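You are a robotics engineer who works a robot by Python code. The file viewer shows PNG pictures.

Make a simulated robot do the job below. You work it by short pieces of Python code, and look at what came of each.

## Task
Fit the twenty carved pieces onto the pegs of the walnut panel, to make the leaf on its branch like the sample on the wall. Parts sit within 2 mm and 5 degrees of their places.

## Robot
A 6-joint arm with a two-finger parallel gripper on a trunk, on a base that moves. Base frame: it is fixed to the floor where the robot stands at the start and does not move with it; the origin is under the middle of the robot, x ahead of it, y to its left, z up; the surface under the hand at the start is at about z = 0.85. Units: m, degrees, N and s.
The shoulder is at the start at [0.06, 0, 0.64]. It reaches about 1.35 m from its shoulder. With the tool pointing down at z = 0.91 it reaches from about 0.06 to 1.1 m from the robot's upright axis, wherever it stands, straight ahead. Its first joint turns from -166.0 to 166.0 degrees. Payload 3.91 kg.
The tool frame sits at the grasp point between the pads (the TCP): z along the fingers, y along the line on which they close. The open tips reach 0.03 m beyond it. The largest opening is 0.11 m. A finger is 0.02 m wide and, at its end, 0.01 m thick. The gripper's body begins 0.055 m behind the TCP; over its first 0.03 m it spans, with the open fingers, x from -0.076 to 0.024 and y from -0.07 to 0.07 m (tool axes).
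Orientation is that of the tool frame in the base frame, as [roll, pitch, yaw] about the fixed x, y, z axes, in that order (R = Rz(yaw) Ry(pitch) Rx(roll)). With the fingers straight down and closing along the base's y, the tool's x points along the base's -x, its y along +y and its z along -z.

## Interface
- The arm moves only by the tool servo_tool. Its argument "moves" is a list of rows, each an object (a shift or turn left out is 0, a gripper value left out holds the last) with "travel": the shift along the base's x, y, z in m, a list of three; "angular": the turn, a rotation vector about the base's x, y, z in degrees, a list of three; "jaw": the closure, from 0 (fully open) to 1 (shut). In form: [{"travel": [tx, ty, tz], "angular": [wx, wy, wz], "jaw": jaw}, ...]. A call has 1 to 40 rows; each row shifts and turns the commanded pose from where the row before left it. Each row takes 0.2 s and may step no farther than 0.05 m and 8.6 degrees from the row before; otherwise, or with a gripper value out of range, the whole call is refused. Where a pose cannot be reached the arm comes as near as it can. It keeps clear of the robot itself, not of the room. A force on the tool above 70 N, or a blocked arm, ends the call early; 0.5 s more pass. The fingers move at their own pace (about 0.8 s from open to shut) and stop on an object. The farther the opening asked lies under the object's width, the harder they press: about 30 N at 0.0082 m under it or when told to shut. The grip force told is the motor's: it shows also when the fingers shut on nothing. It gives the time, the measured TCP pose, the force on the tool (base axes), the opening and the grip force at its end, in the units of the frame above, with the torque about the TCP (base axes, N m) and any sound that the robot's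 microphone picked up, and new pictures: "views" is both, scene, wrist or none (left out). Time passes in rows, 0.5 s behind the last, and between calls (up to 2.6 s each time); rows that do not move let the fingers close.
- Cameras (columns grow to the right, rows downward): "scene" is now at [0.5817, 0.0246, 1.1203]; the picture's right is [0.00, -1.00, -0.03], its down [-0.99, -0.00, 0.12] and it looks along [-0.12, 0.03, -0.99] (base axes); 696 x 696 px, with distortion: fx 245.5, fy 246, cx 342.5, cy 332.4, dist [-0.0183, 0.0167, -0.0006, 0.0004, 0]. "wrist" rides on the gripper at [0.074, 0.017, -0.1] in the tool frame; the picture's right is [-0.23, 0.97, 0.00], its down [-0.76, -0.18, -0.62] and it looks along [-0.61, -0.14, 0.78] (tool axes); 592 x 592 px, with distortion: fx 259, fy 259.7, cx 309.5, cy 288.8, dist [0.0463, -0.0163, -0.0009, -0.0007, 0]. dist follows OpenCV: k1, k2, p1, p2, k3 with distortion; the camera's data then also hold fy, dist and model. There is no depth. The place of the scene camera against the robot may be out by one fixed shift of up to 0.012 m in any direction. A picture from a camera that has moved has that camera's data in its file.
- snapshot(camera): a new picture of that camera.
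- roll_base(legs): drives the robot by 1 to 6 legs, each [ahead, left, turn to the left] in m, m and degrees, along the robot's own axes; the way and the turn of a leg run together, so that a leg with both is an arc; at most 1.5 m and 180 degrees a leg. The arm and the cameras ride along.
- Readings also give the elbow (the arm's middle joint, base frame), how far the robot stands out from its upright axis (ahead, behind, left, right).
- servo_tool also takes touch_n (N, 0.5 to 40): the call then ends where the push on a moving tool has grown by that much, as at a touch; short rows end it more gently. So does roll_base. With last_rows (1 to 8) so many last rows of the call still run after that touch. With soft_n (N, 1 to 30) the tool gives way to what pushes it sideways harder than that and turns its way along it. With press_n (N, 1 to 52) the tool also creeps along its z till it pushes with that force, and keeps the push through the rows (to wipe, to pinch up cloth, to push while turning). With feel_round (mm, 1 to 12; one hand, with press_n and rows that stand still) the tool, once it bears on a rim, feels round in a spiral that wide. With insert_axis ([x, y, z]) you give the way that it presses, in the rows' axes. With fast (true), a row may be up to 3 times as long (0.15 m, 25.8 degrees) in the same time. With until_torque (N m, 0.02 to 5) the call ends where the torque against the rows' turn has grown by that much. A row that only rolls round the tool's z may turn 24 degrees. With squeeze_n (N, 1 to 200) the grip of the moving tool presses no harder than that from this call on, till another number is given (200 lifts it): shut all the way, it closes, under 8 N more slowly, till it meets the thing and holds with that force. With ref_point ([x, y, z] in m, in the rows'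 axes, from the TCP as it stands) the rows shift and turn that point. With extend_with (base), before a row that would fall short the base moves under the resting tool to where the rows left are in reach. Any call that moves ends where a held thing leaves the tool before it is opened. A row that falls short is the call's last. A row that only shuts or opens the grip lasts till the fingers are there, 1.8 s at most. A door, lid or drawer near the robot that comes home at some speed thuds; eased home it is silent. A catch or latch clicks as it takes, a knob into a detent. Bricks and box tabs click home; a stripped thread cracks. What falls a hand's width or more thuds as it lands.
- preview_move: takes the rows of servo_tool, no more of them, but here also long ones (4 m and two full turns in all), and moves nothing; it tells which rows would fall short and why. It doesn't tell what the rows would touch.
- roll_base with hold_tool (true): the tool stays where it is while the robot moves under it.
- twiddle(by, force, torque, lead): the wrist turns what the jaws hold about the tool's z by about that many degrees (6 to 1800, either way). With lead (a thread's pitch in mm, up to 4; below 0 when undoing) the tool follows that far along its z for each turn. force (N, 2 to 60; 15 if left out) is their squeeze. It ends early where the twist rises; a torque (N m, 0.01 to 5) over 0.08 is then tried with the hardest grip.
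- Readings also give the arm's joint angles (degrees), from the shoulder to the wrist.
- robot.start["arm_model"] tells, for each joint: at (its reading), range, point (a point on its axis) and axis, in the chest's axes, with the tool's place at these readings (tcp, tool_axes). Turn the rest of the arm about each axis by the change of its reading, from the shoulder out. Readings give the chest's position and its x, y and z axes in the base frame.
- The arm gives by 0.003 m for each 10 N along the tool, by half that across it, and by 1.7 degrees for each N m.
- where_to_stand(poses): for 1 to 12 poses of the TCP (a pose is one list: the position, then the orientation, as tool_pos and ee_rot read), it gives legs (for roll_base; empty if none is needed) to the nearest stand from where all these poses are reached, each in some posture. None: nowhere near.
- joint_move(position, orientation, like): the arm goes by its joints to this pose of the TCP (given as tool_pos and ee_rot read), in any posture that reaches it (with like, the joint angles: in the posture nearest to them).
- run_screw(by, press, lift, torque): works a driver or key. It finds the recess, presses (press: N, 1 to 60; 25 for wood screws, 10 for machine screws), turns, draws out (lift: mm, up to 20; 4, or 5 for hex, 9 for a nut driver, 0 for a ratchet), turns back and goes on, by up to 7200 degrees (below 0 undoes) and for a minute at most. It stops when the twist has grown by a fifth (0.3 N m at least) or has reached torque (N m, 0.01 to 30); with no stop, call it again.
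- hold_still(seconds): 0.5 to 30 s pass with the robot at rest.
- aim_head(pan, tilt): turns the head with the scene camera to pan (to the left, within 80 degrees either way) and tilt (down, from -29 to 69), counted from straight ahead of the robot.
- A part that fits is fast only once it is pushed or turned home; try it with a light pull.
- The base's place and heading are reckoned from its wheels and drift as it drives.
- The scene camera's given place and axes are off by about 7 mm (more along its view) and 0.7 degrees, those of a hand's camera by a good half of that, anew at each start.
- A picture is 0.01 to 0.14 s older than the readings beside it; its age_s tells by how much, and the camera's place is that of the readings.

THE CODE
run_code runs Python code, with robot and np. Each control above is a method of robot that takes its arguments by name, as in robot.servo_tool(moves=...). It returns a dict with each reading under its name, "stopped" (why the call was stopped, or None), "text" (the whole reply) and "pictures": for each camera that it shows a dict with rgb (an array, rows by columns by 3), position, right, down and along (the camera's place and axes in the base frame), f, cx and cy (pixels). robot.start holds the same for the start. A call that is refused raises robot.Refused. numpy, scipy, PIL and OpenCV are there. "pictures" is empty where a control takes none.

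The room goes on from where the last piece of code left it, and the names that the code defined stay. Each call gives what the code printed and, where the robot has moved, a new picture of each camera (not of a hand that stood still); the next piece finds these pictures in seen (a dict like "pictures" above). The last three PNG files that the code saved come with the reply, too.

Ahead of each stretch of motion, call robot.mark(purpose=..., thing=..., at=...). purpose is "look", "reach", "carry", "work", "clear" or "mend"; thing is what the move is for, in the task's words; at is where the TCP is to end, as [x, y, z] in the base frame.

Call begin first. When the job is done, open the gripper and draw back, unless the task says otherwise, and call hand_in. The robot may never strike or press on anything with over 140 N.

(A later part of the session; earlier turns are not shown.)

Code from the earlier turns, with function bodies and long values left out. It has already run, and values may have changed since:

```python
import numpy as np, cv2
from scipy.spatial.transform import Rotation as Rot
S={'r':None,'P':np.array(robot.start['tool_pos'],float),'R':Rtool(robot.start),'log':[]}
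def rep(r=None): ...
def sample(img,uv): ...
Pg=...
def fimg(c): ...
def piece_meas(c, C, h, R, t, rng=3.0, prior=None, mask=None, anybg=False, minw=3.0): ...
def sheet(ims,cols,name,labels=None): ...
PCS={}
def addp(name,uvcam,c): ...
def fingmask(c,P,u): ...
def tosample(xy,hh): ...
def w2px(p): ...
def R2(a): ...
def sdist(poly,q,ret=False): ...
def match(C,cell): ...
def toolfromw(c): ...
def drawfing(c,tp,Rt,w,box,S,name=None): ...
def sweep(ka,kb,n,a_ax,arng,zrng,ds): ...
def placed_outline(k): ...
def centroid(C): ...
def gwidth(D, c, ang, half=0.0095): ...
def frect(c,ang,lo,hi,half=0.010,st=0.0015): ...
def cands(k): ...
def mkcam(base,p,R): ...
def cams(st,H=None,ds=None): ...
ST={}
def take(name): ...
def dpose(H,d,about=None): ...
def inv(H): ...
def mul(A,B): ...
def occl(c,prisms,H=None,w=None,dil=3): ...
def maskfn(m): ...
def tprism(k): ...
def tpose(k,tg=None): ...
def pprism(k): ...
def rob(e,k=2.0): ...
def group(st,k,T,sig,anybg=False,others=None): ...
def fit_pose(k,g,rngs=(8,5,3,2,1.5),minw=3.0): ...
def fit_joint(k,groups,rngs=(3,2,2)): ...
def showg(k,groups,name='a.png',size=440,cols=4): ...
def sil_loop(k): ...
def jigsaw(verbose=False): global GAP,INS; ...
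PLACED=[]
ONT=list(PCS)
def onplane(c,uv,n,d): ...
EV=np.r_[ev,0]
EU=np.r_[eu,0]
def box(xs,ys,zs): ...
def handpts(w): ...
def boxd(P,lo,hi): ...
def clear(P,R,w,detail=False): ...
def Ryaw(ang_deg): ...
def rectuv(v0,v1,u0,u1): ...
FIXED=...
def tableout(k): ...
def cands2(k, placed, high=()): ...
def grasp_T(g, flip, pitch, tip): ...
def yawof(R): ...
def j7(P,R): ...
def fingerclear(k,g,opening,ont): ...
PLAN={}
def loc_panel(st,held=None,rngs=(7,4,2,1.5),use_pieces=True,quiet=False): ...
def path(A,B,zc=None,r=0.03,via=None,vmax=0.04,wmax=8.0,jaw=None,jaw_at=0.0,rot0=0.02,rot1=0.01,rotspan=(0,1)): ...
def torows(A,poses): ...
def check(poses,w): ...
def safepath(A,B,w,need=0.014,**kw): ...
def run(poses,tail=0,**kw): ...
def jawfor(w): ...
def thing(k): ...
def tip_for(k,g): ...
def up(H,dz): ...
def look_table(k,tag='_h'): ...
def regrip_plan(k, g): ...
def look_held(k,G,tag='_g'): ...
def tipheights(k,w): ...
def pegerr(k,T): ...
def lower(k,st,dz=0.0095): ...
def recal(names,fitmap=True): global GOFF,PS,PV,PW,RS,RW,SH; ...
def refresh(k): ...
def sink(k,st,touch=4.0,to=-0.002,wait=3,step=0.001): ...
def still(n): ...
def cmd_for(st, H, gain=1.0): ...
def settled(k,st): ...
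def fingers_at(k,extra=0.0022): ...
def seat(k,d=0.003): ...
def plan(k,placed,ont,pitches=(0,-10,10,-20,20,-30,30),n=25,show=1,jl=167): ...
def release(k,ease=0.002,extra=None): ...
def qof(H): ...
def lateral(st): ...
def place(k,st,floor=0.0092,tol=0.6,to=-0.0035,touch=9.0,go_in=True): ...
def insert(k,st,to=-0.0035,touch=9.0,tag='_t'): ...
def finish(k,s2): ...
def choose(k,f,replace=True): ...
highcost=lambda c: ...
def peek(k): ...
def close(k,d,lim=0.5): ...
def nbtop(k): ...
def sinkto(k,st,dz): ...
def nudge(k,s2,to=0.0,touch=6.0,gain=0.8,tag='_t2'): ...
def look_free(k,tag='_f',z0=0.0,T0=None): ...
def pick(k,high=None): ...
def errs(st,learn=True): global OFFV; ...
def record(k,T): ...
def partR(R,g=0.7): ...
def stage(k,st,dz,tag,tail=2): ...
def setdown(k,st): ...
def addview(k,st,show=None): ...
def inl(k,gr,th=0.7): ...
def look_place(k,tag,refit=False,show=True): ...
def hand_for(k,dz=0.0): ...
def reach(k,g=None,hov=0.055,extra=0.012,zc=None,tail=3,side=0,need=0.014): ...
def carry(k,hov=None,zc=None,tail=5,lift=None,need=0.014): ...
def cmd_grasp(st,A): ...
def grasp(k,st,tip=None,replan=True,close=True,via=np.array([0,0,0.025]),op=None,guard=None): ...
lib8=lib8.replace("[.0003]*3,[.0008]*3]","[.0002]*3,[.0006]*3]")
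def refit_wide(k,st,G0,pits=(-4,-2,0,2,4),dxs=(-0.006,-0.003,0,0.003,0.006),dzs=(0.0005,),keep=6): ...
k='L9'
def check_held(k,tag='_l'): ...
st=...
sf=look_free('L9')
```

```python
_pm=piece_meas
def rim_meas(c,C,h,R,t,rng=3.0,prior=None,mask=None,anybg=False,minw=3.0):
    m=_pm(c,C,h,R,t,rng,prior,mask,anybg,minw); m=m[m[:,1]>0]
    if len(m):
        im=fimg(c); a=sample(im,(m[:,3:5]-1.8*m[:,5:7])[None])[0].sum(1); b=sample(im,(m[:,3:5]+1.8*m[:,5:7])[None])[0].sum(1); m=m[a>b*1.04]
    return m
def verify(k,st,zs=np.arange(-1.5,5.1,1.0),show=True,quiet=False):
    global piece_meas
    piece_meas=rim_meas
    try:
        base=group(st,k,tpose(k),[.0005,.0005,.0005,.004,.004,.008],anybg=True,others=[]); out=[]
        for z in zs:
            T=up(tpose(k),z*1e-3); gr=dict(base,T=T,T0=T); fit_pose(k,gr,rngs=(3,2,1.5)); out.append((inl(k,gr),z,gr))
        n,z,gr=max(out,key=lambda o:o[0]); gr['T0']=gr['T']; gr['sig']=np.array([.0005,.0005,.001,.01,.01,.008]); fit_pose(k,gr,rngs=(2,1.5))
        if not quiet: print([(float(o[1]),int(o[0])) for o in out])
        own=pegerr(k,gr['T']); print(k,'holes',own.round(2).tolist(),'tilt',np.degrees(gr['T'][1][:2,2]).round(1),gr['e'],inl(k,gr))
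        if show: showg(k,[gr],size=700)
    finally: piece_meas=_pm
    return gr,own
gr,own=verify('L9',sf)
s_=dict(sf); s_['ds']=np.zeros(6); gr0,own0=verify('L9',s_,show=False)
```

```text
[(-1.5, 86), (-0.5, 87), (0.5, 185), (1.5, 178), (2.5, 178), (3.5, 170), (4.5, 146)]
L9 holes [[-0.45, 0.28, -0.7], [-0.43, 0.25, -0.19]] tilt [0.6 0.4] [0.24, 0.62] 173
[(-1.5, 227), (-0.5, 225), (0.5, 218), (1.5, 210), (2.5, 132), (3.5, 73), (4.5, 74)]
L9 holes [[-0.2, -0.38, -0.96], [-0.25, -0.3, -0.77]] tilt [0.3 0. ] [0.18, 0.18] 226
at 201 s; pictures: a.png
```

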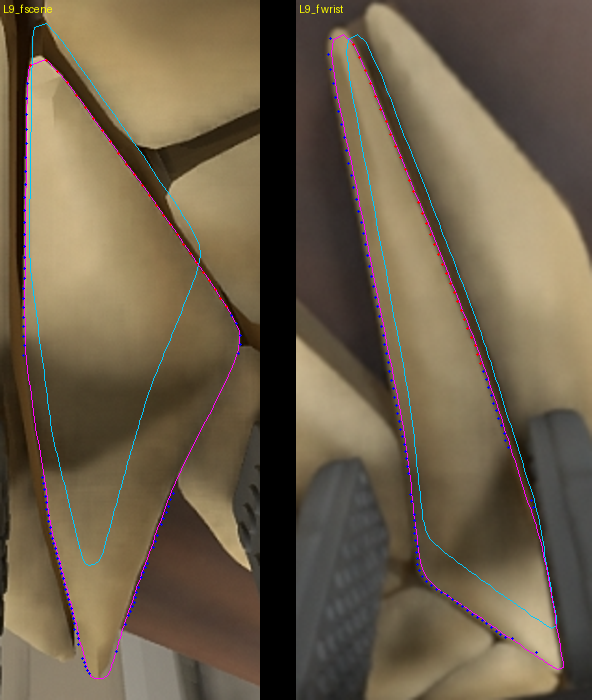

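```python
record('L9',gr0['T'])
lib8=lib8.replace("[.0002]*3,[.0006]*3]","[.00006]*3,[.0004]*3]").replace("m=piece_meas(c,C,h,R,t,min(rng,4)","m=rim_meas(c,C,h,R,t,min(rng,4)"); exec(lib8)
for n in ['L11_h','L2_h','L1_h']: addview('L8',ST[n]) if n!='L1_h' else addview('L5',ST[n])
addview('R1',ST['L1_h']); addview('R1',ST['L2_h']); addview('B6',ST['L7_h']); addview('B6',ST['L9_h']); addview('B1',ST['L3_h']); addview('B1',ST['L9_h']); addview('B3',ST['L4_h']); addview('B2',ST['L4_h']); addview('B7',ST['L1_h'])
jigsaw(['L8','L5','R1','B6','B1','B3'])
PLAN['L5']=plan('L5',PLACED,ONT,pitches=(0,),show=5)
```

```text
L8 res 0.16 [100, 30] h [12.4 13.2 15. ]
L8 res 0.15 [121, 0] h [12.1 12.5 14. ]
L5 res 0.08 [83, 0] h [12.1 12.4 12.5]
R1 res 0.08 [107, 97] h [12.  12.3 12.6]
R1 res 0.08 [83, 65] h [11.7 12.2 12.6]
B6 res 0.11 [107, 103] h [15.4 15.9 16.1]
B6 res 0.12 [82, 103] h [15.4 15.7 16.1]
B1 res 0.10 [90, 92] h [15.4 15.9 16.1]
B1 res 0.10 [69, 57] h [15.4 15.8 16.2]
B3 res 0.14 [105, 71] h [15.6 16.  16.6]
B2 res 0.13 [110, 107] h [16.3 17.9 18.9]
B7 res 0.11 [144, 104] h [11.7 12.2 12.8]
B6 moved [ 0.05 -0.08  0.24] sd [0.06 0.05 0.32] res 0.04 h 15.7
L8 moved [0.9  0.57 3.47] sd [0.04 0.09 0.17] res 0.23 h 12.5
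L5 moved [0.   0.08 0.08] sd [0.08 0.09 0.23] res 0.21 h 12.4
B3 moved [-0.18  0.22 -0.06] sd [0.08 0.1  0.19] res 0.07 h 16.0
B1 moved [-0.02 -0.08  0.06] sd [0.08 0.04 0.1 ] res 0.09 h 15.8
R1 moved [-0.06  0.01  0.07] sd [0.17 0.11 0.24] res 0.15 h 12.2
inset 0.89 gap 1.60
L5 tot 1.4 ang 6 w 44 s -6 ov 3 span 19 wedge 0.16 peg 80.5 nb {} | pitch 0 yaw -196>-83 j7 -115>57 (0.041, 'bench') (0.041, 'bench') fc 32
L5 tot 1.6 ang 6 w 44 s -6 ov 3 span 19 wedge 0.16 peg 80.5 nb {} | pitch 0 yaw -16>-263 j7 64>-123 (0.041, 'bench') (0.041, 'bench') fc 32
L5 tot 1.7 ang 4 w 44 s -3 ov 1 span 19 wedge 0.20 peg 79.4 nb {} | pitch 0 yaw -198>-85 j7 -113>58 (0.041, 'bench') (0.041, 'bench') fc 34
L5 tot 1.7 ang 6 w 44 s -4 ov 1 span 19 wedge 0.22 peg 79.8 nb {} | pitch 0 yaw -196>-83 j7 -115>56 (0.041, 'bench') (0.041, 'bench') fc 32
L5 tot 1.7 ang 6 w 44 s -7 ov 4 span 8 wedge 0.04 peg 80.9 nb {'L3': 4.0} | pitch 0 yaw -196>-83 j7 -115>57 (0.041, 'bench') (0.041, 'bench') fc 31
at 201 s; pictures: none, as the robot has not moved
```

```python
def look_place(k,tag,refit=False,show=True):
    p=PCS[k]; st=take(k+tag); loc_panel(st,held=(k,p['G'])); T=mul(st['H'],p['G'])
    gr=group(st,k,T,[.001,.001,.001,.006,.006,.01],anybg=True,others=[]); fit_pose(k,gr,rngs=(4,3,2,1.5))
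    if max(e or 0 for e in gr['e'])>0.55 or np.linalg.norm(gr['T'][0]-T[0])>0.0008: gr=refit_wide(k,st,p['G'],pits=(-3,0,3),dxs=(-0.008,-0.004,0,0.004,0.008))
    T1=gr['T']; st['gr']=gr; d=(T1[0]-T[0])*1e3; dr=np.degrees(Rot.from_matrix(T1[1]@T[1].T).as_rotvec())
    if refit or np.linalg.norm(d)>0.5: p['G']=mul(inv(st['H']),T1); T=T1
    st['err']=pegerr(k,T); print(' in hand moved',d.round(2),dr.round(1),gr['e'],'| holes off pegs',st['err'].round(2).tolist())
    if show: showg(k,[gr],size=600)
    return st
st=pick('L5'); st=carry('L5')
```

```text
reach L5 20 rows (0.065, 'racks') 116
seen off by [0.5 0.6 0.3] [ 0.17 -0.02 -0.16] [0.68, 0.72] [133, 122]
shape res 0.09 h [11.6 12.2 12.5]
L5 moved [0.17 0.11 0.23] sd [0.04 0.06 0.12] res 0.06 h 12.2
inset 0.88 gap 1.60
   H-cmd [-1.8 -5.3  0.6] OFFV [-1.7 -4.4  0.8]
grip w 45.4 s -7 ov 3 span 18 wedge 0.00 peg 80.3 {} fc 31.8
clear (0.04, 'bench')
t 208.1 pos [0.4276, 0.4044, 0.8828] rot [-180.0, 0.1, -16.5] F [0.2, -0.2, 1.4] T [-0.04, -0.03, 0.02] w 0.044 g 30.0 stop None
L5 moved [ 0.   -0.04  0.05] sd [0.04 0.06 0.1 ] res 0.06 h 12.2
inset 0.88 gap 1.60
in hand: off plan [ 1.6  0.5 -0.4] [ 0.15 -0.36 -2.74] z 0.8501 tilt [ 0.45 -0.19] [0.27, 0.18] [84, 106] res 0.10
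fingertips over the bottom (mm) [2.6 2.8 2.5 2.6] h 12.2
finger room: peg 38 79.7 mm {}
   H-cmd [-2.5 -4.8  0.7] OFFV [-2.  -4.6  0.8]
carry L5 35 rows (0.055, 'bench') 116
t 216.9 pos [0.5382, -0.2401, 0.9206] rot [-179.9, -0.1, 93.8] F [-0.4, -0.7, -0.9] T [-0.03, -0.02, 0.0] w 0.044 g 29.9 stop None
loc L5_p d [ 0.4 -3.   0.1  1.1  0.2  2.7] sd [0.06 0.04 0.09] ds [ 0.04  0.13 -0.01] [(114, 0.11), (4, 0.39), (367, 0.47)]
 in hand moved [ 0.07  0.02 -0.01] [-0.1 -0.1 -0.1] [0.21, 0.21] | holes off pegs [[2.04, -1.71, 20.17], [2.07, -1.73, 20.26]]
   H-cmd [ 0.  -6.3 -1.6] OFFV [-1.3 -5.2 -0.1]
at 217 s; pictures: scene, wrist, c.png, b.png, a.png
```

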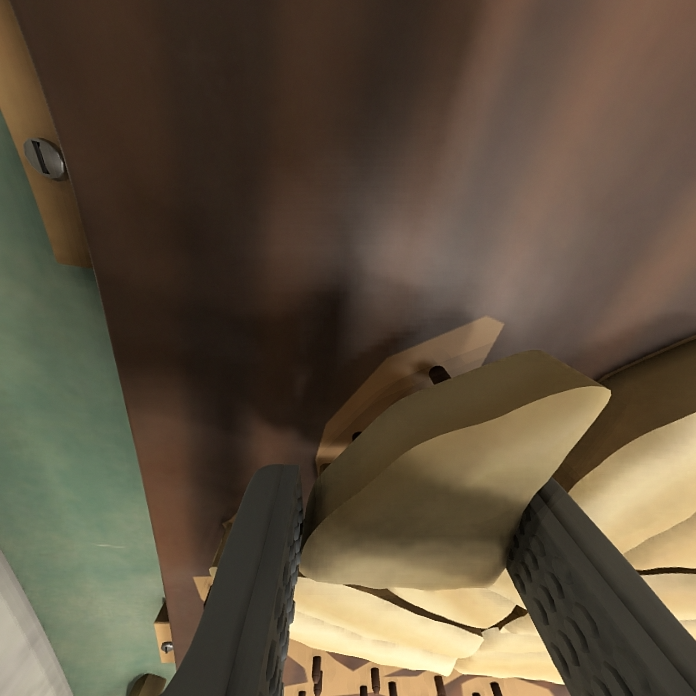

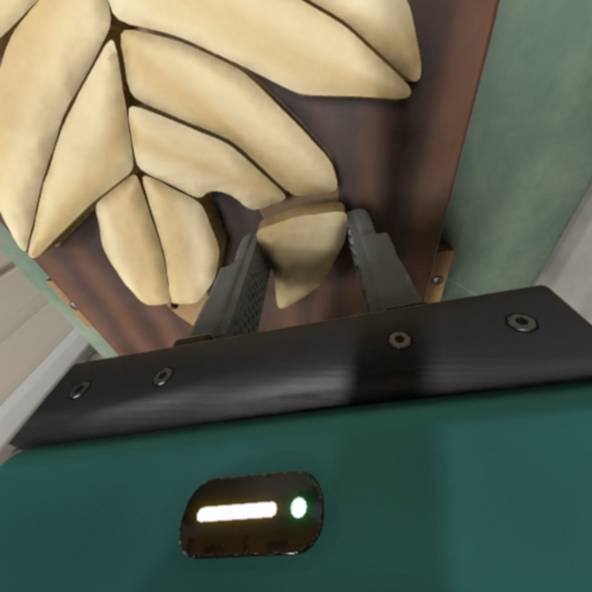

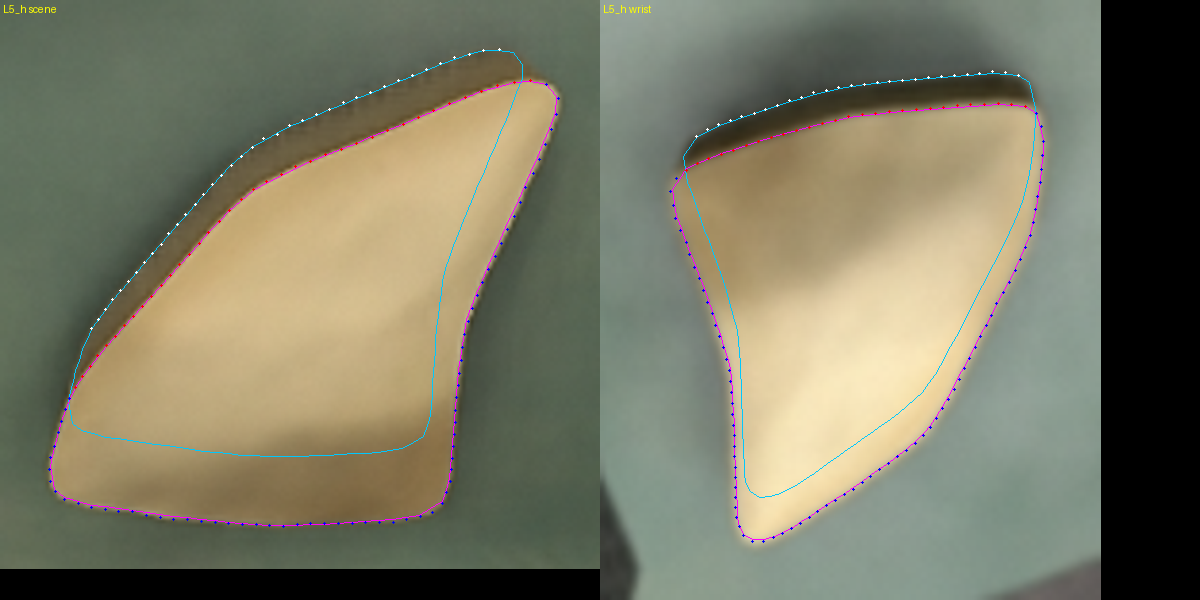

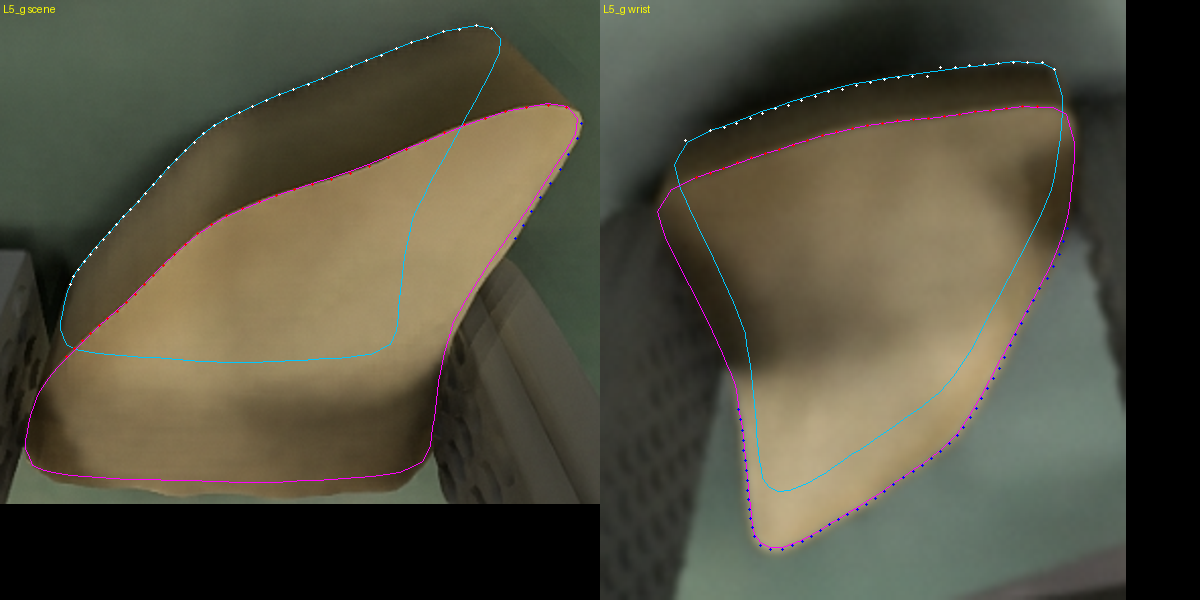

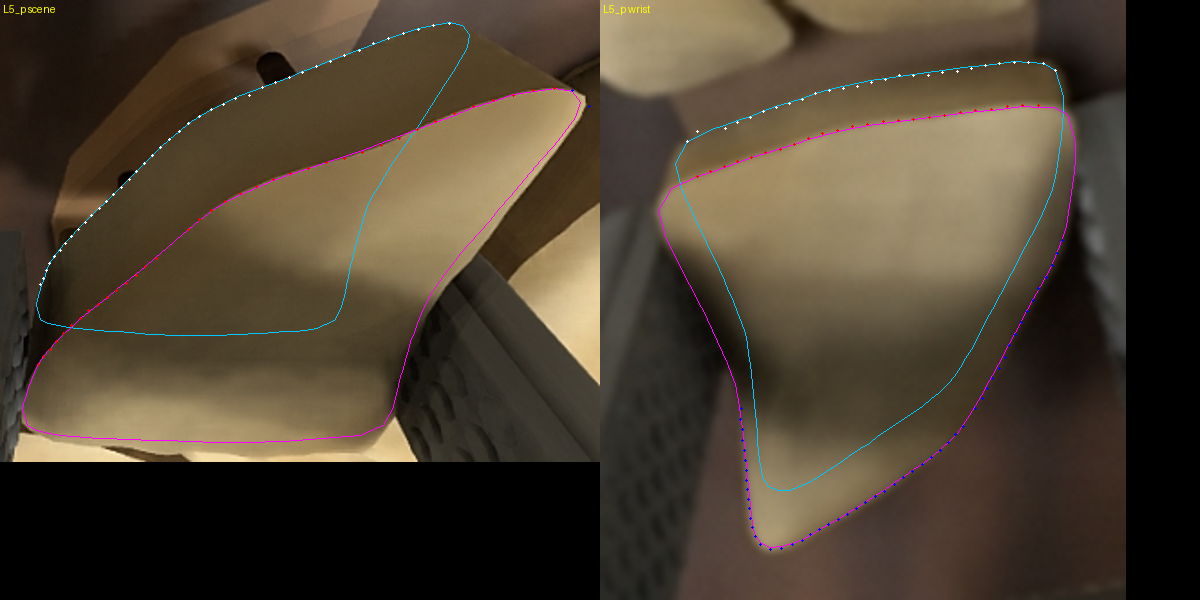

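```python
s2=setdown('L5',st)
print(s2.keys() if isinstance(s2,dict) else s2)
```

```text
loc L5_q d [ 0.2 -1.8  0.2  0.8  0.1  3.3] sd [0.06 0.04 0.09] ds [ 0.07  0.14 -0.04] [(110, 0.13), (393, 0.45)]
 in hand moved [0.03 0.02 0.02] [-0.  -0.1 -0. ] [0.24, 0.21] | holes off pegs [[0.66, 0.49, 19.4], [0.69, 0.46, 19.49]]
loc L5_r d [ 0.1 -2.  -0.3 -4.5 -1.5  2.5] sd [0.09 0.07 0.12] ds [0.07 0.19 0.01] [(31, 0.39), (321, 0.42)]
 in hand moved [0.13 0.13 0.05] [ 0.2 -0.  -0. ] [0.23, 0.16] | holes off pegs [[-0.91, 1.06, 8.7], [-0.89, 1.05, 8.91]]
t 221.3 F [-0.4, -1.5, 6.8] T [-0.03, -0.03, -0.01]  
loc L5_t d [ 0.  -1.8 -0.2 -1.8 -2.5 -0.7] sd [0.12 0.06 0.12] ds [ 0.  0. -0.] [(1, 0.01), (211, 0.31)]
129 [0.52, 0.35] shift (tool) [-0.5  0.3  0.1] turn (tool) [-1.2 -1.8  0.2]
128 [0.54, 0.38] shift (tool) [-0.4  0.4  0. ] turn (tool) [-0.9 -1.6  0.4]
112 [0.58, 0.3] shift (tool) [-0.3 -0.   0.6] turn (tool) [-1.4 -0.6 -0.5]
 in hand moved [ 0.54 -0.22  0.04] [-1.3 -1.1 -0.4] [0.46, 0.37] | holes off pegs [[-0.24, -0.18, -1.04], [-0.47, 0.0, -0.93]]
 piece itself: [[-0.24, -0.18, -1.04], [-0.47, 0.0, -0.93]] tilt [-1.2  1.2]
dict_keys(['name', 's', 'w', 'H0', 'H', 'ds', 'open', 'cmd', 'placed', 'ontable', 'ME', 'gr', 'err', 'own'])
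at 221 s; pictures: scene, wrist, a.png
```

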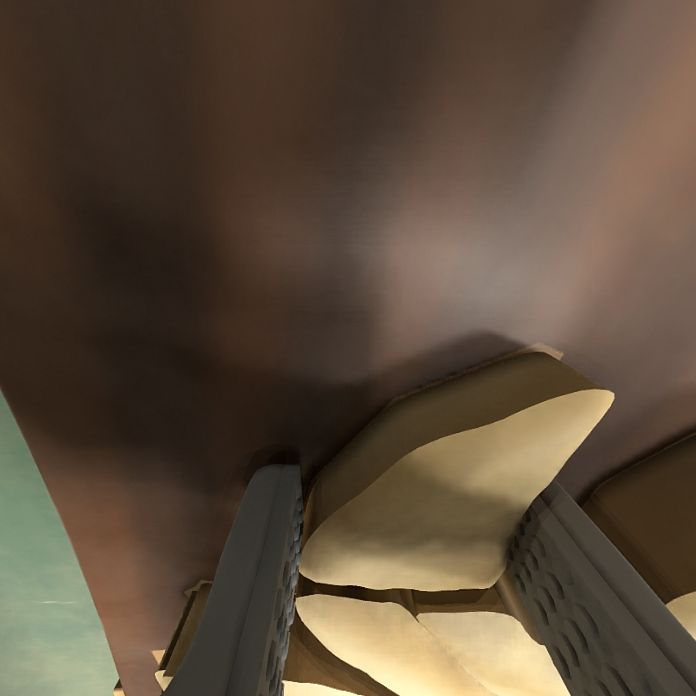

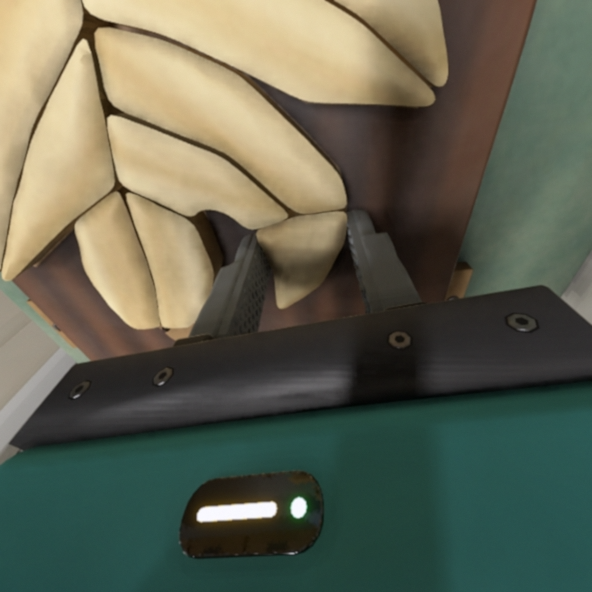

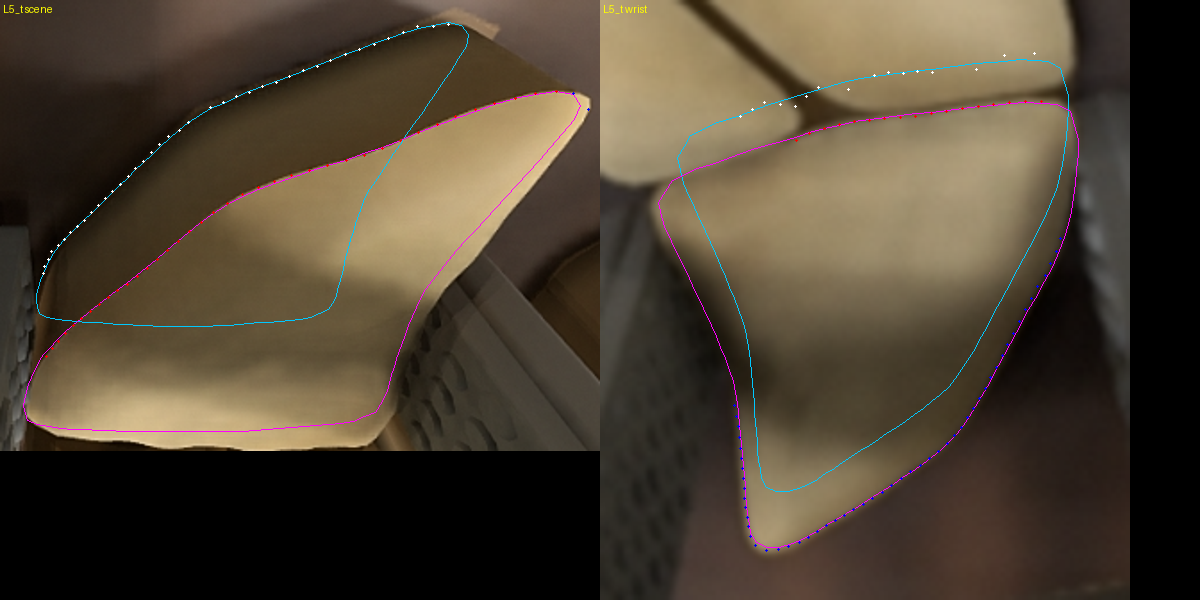

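```python
finish('L5',s2)
print(PLACED,ONT)
import inspect
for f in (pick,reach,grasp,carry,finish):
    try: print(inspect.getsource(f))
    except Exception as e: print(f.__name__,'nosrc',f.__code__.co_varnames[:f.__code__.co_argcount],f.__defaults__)
```

```text
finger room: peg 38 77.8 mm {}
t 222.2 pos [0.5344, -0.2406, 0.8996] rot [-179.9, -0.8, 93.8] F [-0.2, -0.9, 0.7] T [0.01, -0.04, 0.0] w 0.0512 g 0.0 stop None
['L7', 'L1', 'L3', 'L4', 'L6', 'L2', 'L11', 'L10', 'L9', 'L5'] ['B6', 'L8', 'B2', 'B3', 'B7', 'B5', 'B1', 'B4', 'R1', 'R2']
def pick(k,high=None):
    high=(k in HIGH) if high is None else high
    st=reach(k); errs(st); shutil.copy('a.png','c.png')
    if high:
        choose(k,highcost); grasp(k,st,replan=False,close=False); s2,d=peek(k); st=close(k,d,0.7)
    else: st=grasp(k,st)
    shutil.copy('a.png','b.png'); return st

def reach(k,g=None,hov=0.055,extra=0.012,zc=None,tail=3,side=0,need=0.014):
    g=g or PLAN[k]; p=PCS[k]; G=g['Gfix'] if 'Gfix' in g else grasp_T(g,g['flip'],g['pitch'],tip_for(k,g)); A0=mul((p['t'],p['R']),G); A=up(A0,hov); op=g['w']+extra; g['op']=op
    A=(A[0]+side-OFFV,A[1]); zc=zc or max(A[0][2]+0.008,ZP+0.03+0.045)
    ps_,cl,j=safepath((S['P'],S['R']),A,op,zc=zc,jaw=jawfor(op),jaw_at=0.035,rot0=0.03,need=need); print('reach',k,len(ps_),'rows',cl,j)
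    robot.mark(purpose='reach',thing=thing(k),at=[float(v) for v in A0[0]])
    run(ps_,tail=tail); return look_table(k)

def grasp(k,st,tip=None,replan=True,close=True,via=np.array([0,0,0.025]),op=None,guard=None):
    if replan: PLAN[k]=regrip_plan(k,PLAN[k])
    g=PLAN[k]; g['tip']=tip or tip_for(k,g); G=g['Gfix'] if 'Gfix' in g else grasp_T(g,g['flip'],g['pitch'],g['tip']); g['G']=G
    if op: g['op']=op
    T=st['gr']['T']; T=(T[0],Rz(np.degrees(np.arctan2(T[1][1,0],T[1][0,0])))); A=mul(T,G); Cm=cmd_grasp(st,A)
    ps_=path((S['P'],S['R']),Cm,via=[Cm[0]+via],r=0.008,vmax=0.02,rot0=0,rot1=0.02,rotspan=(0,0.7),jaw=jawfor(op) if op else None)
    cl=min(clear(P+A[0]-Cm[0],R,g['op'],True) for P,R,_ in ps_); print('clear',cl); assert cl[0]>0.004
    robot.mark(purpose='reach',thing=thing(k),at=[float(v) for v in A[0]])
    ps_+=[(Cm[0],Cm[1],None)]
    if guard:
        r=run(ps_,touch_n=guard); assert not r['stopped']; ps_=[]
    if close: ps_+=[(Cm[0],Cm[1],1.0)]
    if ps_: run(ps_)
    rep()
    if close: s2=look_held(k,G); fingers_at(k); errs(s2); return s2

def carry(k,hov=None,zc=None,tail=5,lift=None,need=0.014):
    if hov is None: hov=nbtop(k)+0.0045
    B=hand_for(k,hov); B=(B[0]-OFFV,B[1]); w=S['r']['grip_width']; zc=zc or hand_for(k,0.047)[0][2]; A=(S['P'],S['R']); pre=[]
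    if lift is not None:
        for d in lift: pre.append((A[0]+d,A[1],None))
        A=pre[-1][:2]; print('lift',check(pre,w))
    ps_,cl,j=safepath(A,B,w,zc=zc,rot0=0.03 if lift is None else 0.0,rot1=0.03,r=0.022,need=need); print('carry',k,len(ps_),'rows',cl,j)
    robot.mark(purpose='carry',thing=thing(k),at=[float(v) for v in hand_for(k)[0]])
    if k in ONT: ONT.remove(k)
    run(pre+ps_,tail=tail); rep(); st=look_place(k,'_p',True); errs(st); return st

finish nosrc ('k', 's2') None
at 222 s; pictures: scene, wrist
```

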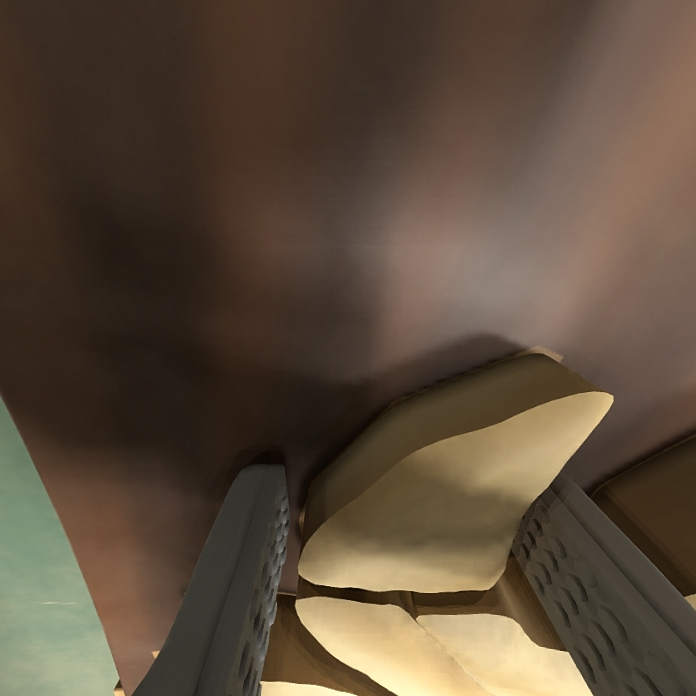

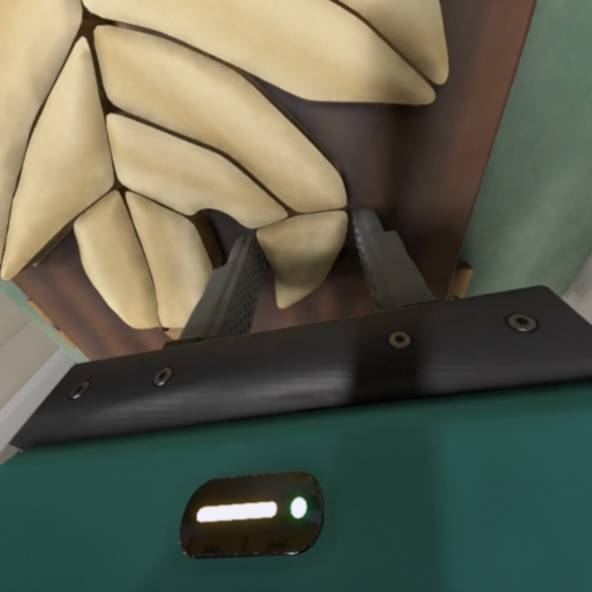

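```python
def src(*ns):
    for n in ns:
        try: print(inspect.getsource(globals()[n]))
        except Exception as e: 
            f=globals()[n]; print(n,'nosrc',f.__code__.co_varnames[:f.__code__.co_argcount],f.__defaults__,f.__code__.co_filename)
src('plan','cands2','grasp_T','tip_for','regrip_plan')
```

```text
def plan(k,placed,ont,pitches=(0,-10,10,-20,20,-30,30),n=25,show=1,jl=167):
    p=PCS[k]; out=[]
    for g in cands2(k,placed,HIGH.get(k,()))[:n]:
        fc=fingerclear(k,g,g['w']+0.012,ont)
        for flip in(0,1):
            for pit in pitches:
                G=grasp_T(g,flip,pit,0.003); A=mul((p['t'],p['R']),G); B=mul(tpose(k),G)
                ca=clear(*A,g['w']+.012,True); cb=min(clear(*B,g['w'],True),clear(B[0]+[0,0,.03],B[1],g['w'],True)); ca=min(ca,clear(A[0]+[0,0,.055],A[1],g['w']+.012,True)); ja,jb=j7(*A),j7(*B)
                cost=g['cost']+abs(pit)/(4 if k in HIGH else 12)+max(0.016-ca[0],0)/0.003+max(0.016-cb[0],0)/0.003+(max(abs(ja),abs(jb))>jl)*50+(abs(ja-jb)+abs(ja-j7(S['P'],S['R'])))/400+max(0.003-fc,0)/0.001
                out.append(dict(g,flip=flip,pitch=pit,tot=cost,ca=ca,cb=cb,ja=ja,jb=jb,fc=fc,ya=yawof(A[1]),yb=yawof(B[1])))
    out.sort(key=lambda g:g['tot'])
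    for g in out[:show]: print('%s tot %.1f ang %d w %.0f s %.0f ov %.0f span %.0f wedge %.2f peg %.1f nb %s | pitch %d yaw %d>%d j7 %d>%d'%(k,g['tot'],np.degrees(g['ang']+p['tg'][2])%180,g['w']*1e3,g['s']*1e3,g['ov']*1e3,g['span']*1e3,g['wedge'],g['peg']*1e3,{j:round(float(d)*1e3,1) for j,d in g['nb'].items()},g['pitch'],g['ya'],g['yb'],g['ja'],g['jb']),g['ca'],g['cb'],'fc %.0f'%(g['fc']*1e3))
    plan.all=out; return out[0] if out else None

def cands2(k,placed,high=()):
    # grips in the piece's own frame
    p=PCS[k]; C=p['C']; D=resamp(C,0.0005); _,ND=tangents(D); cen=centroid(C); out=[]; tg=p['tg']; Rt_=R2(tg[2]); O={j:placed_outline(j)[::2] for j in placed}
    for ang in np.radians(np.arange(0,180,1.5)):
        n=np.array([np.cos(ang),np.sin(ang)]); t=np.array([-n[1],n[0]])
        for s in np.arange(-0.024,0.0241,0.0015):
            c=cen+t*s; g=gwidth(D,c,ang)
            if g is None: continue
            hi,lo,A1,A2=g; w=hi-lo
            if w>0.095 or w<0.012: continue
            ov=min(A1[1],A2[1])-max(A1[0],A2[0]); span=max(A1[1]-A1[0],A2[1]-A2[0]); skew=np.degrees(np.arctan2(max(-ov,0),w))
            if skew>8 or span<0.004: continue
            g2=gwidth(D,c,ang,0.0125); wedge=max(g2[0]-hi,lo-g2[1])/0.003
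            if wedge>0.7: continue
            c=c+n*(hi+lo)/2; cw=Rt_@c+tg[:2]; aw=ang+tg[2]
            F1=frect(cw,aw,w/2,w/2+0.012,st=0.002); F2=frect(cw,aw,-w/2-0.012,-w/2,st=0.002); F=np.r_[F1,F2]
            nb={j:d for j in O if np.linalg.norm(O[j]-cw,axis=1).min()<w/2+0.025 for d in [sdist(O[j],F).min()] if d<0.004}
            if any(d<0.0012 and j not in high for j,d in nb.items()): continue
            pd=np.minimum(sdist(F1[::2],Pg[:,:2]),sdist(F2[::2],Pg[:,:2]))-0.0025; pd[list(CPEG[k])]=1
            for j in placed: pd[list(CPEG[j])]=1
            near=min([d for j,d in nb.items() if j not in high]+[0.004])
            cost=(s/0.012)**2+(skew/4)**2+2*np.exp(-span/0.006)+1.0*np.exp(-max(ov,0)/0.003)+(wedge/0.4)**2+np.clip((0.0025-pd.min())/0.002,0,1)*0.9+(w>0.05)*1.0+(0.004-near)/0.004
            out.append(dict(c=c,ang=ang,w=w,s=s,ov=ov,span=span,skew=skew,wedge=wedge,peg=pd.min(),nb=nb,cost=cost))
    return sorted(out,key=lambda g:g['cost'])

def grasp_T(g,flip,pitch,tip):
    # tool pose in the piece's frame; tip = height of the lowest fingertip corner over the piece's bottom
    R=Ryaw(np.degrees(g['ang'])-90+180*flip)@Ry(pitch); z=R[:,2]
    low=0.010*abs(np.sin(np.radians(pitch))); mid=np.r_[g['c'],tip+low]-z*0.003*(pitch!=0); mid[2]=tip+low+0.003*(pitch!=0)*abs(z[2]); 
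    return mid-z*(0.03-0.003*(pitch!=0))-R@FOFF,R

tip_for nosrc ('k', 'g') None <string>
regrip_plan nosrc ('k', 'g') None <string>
at 222 s; pictures: none, as the robot has not moved
```

```python
from PIL import Image, ImageDraw
def mapdraw(fn='a.png',x0=0.30,x1=0.78,y0=-0.46,y1=0.56,sc=1400,extra=None):
    W=int((y1-y0)*sc); Hh=int((x1-x0)*sc); im=Image.new('RGB',(W,Hh),(255,255,255)); d=ImageDraw.Draw(im)
    f=lambda Q:[((y1-q[1])*sc,(x1-q[0])*sc) for q in Q]
    for F in FIXED: d.line(f(np.r_[F,F[:1]]),fill=(120,120,120))
    d.line(f([0.736*EV[:2]+u*EU[:2] for u in(-0.7,0.406)]),fill=(0,0,0)); d.line(f([v*EV[:2]+0.406*EU[:2] for v in(0.2,0.736)]),fill=(0,0,0))
    for k in PCS:
        O=placed_outline(k); d.polygon(f(O),outline=(0,120,0) if k in PLACED else (200,0,0),fill=(200,255,200) if k in PLACED else None); d.text(f([O.mean(0)])[0],k,fill=(0,0,0))
    for k in ONT:
        O=tableout(k); d.polygon(f(O),outline=(0,0,200)); d.text(f([O.mean(0)])[0],k,fill=(0,0,0))
    for q in Pg:
        u,v=f([q])[0]; d.ellipse([u-2.5e-3*sc,v-2.5e-3*sc,u+2.5e-3*sc,v+2.5e-3*sc],outline=(0,0,0))
    for Q,c in (extra or []): d.line(f(np.r_[Q,Q[:1]]),fill=c)
    im.save(fn)
mapdraw('a.png'); mapdraw('b.png',0.35,0.66,-0.38,0.04,3000)
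PLAN['L8']=plan('L8',PLACED,ONT,pitches=(0,),show=5,jl=167)
print(j7(S['P'],S['R']))
```

```text
L8 tot 2.1 ang 25 w 33 s -1 ov 0 span 15 wedge 0.13 peg 187.5 nb {'L6': 4.0} | pitch 0 yaw -178>-64 j7 -138>26 (0.022, 'racks') (0.024, 'side') fc 18
L8 tot 2.1 ang 23 w 34 s -3 ov 1 span 14 wedge 0.02 peg 186.8 nb {'L6': 3.1} | pitch 0 yaw -180>-66 j7 -137>27 (0.023, 'racks') (0.024, 'side') fc 18
L8 tot 2.1 ang 20 w 33 s -3 ov 1 span 9 wedge 0.08 peg 188.3 nb {} | pitch 0 yaw -183>-69 j7 -134>30 (0.023, 'racks') (0.022, 'side') fc 19
L8 tot 2.2 ang 25 w 34 s -3 ov 1 span 16 wedge 0.01 peg 186.0 nb {'L6': 2.5} | pitch 0 yaw -178>-64 j7 -139>26 (0.022, 'racks') (0.025, 'side') fc 18
L8 tot 2.2 ang 22 w 33 s -3 ov 0 span 11 wedge 0.03 peg 187.5 nb {'L6': 3.8} | pitch 0 yaw -181>-67 j7 -135>29 (0.023, 'racks') (0.023, 'side') fc 19
59.645567597605435
at 222 s; pictures: a.png, b.png
```

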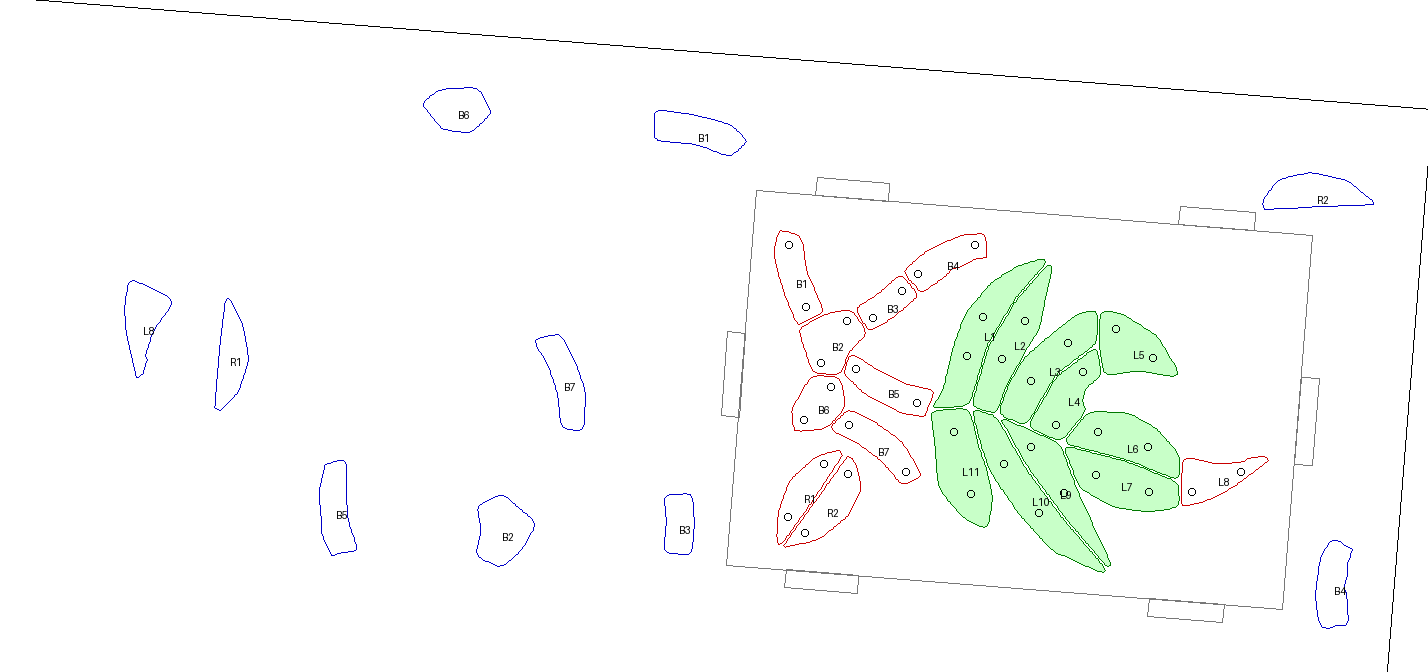

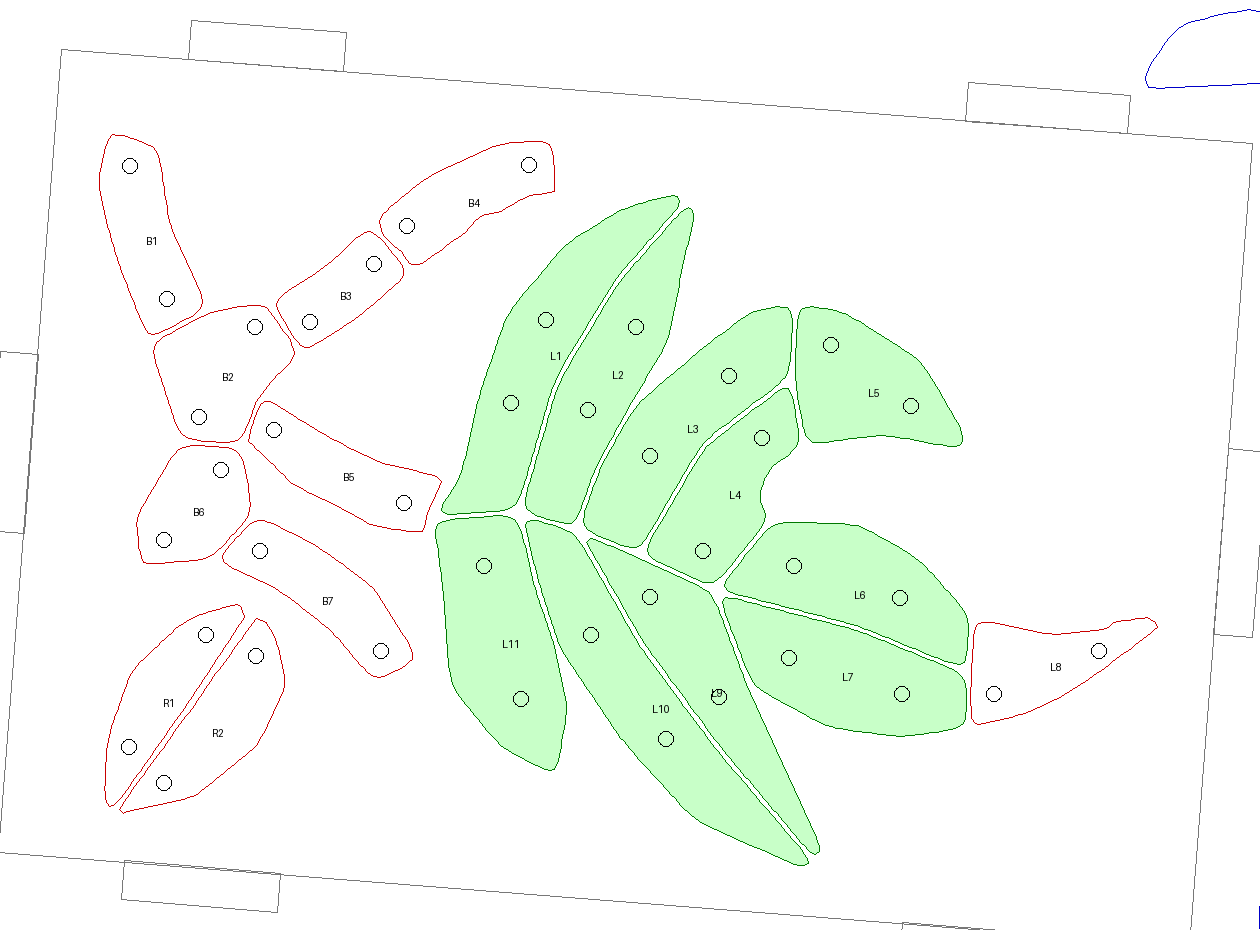

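```python
st=reach('L8'); errs(st)
```

```text
reach L8 36 rows (0.017, 'racks') 139
seen off by [-0.1  2.4 -0.1] [-0.03 -0.22 -3.  ] [0.45, 0.33] [113, 102]
shape res 0.11 h [12.  12.3 12.6]
L8 moved [-0.36  0.12 -0.3 ] sd [0.03 0.07 0.08] res 0.04 h 12.3
inset 0.87 gap 1.60
   H-cmd [-3.3 -1.9 -0.8] OFFV [-2.  -4.  -0.3]
at 231 s; pictures: scene, wrist, a.png
```

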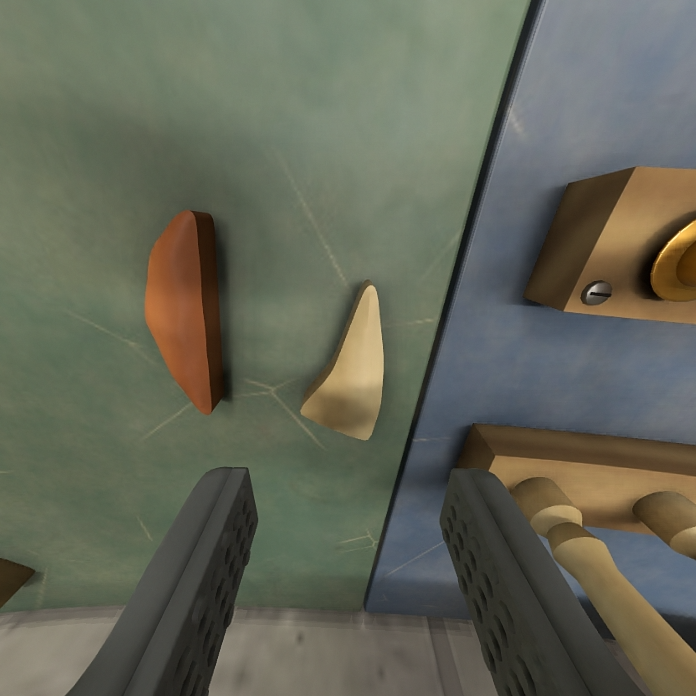

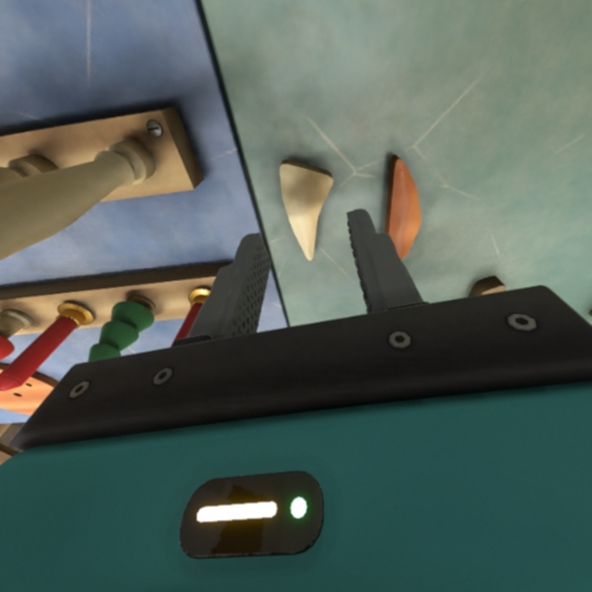

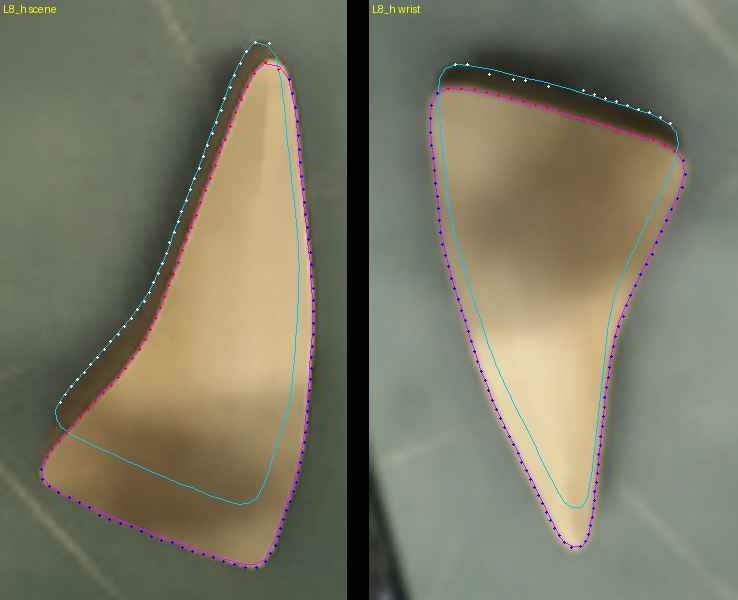

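```python
g0=PLAN['L8']
g=plan('L8',PLACED,ONT,pitches=(0,),show=8,jl=167)
def gripdraw(k,gs,fn='a.png',sc=6000):
    p=PCS[k]; tg=p['tg']; ims=[]
    for g in gs:
        im=Image.new('RGB',(600,600),(255,255,255)); d=ImageDraw.Draw(im); c0=placed_outline(k).mean(0)
        f=lambda Q:[(300-(q[1]-c0[1])*sc,300-(q[0]-c0[0])*sc) for q in Q]
        for j in PCS:
            if j in PLACED or j==k: d.polygon(f(placed_outline(j)),outline=(0,120,0) if j!=k else (200,0,0))
        for q in Pg:
            u,v=f([q])[0]; d.ellipse([u-2.5e-3*sc,v-2.5e-3*sc,u+2.5e-3*sc,v+2.5e-3*sc],outline=(0,0,0))
        cw=R2(tg[2])@g['c']+tg[:2]; aw=g['ang']+tg[2]; w=g['w']
        for F in (frect(cw,aw,w/2,w/2+0.011),frect(cw,aw,-w/2-0.011,-w/2)): d.line(f(np.r_[F,F[:1]]),fill=(0,0,255))
        d.text((5,5),'ang %d w %.0f s %.0f'%(np.degrees(aw)%180,w*1e3,g['s']*1e3),fill=(0,0,0)); ims.append(np.array(im))
    Image.fromarray(np.concatenate(ims,1)).save(fn)
gripdraw('L8',[g,regrip_plan('L8',g0)])
```

```text
L8 tot 1.6 ang 23 w 34 s -3 ov -0 span 17 wedge 0.05 peg 187.4 nb {'L6': 3.9} | pitch 0 yaw -180>-66 j7 -137>27 (0.023, 'racks') (0.023, 'side') fc 18
L8 tot 1.7 ang 20 w 34 s -4 ov 1 span 12 wedge 0.04 peg 187.5 nb {'L6': 3.7} | pitch 0 yaw -183>-69 j7 -134>30 (0.023, 'racks') (0.023, 'side') fc 19
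L8 tot 1.7 ang 25 w 34 s -1 ov 0 span 18 wedge 0.20 peg 188.1 nb {} | pitch 0 yaw -178>-64 j7 -138>26 (0.022, 'racks') (0.023, 'side') fc 18
L8 tot 1.7 ang 19 w 33 s -4 ov 1 span 10 wedge 0.09 peg 188.3 nb {} | pitch 0 yaw -184>-70 j7 -132>32 (0.024, 'racks') (0.022, 'side') fc 19
L8 tot 1.8 ang 22 w 33 s -3 ov 0 span 12 wedge 0.17 peg 188.3 nb {} | pitch 0 yaw -181>-67 j7 -135>29 (0.023, 'racks') (0.022, 'side') fc 19
L8 tot 1.8 ang 16 w 33 s -6 ov 1 span 10 wedge 0.03 peg 188.4 nb {'L6': 3.9} | pitch 0 yaw -187>-73 j7 -130>35 (0.02, 'racks') (0.022, 'side') fc 20
L8 tot 1.9 ang 17 w 33 s -4 ov 1 span 9 wedge 0.13 peg 189.1 nb {} | pitch 0 yaw -186>-72 j7 -131>33 (0.022, 'racks') (0.021, 'side') fc 20
L8 tot 1.9 ang 14 w 33 s -6 ov 1 span 9 wedge 0.07 peg 189.2 nb {} | pitch 0 yaw -189>-75 j7 -128>36 (0.018, 'racks') (0.021, 'side') fc 20
grip w 34.0 s -3 ov -0 span 17 wedge 0.05 peg 187.4 {'L6': 3.9} fc 18.0
at 231 s; pictures: a.png
```

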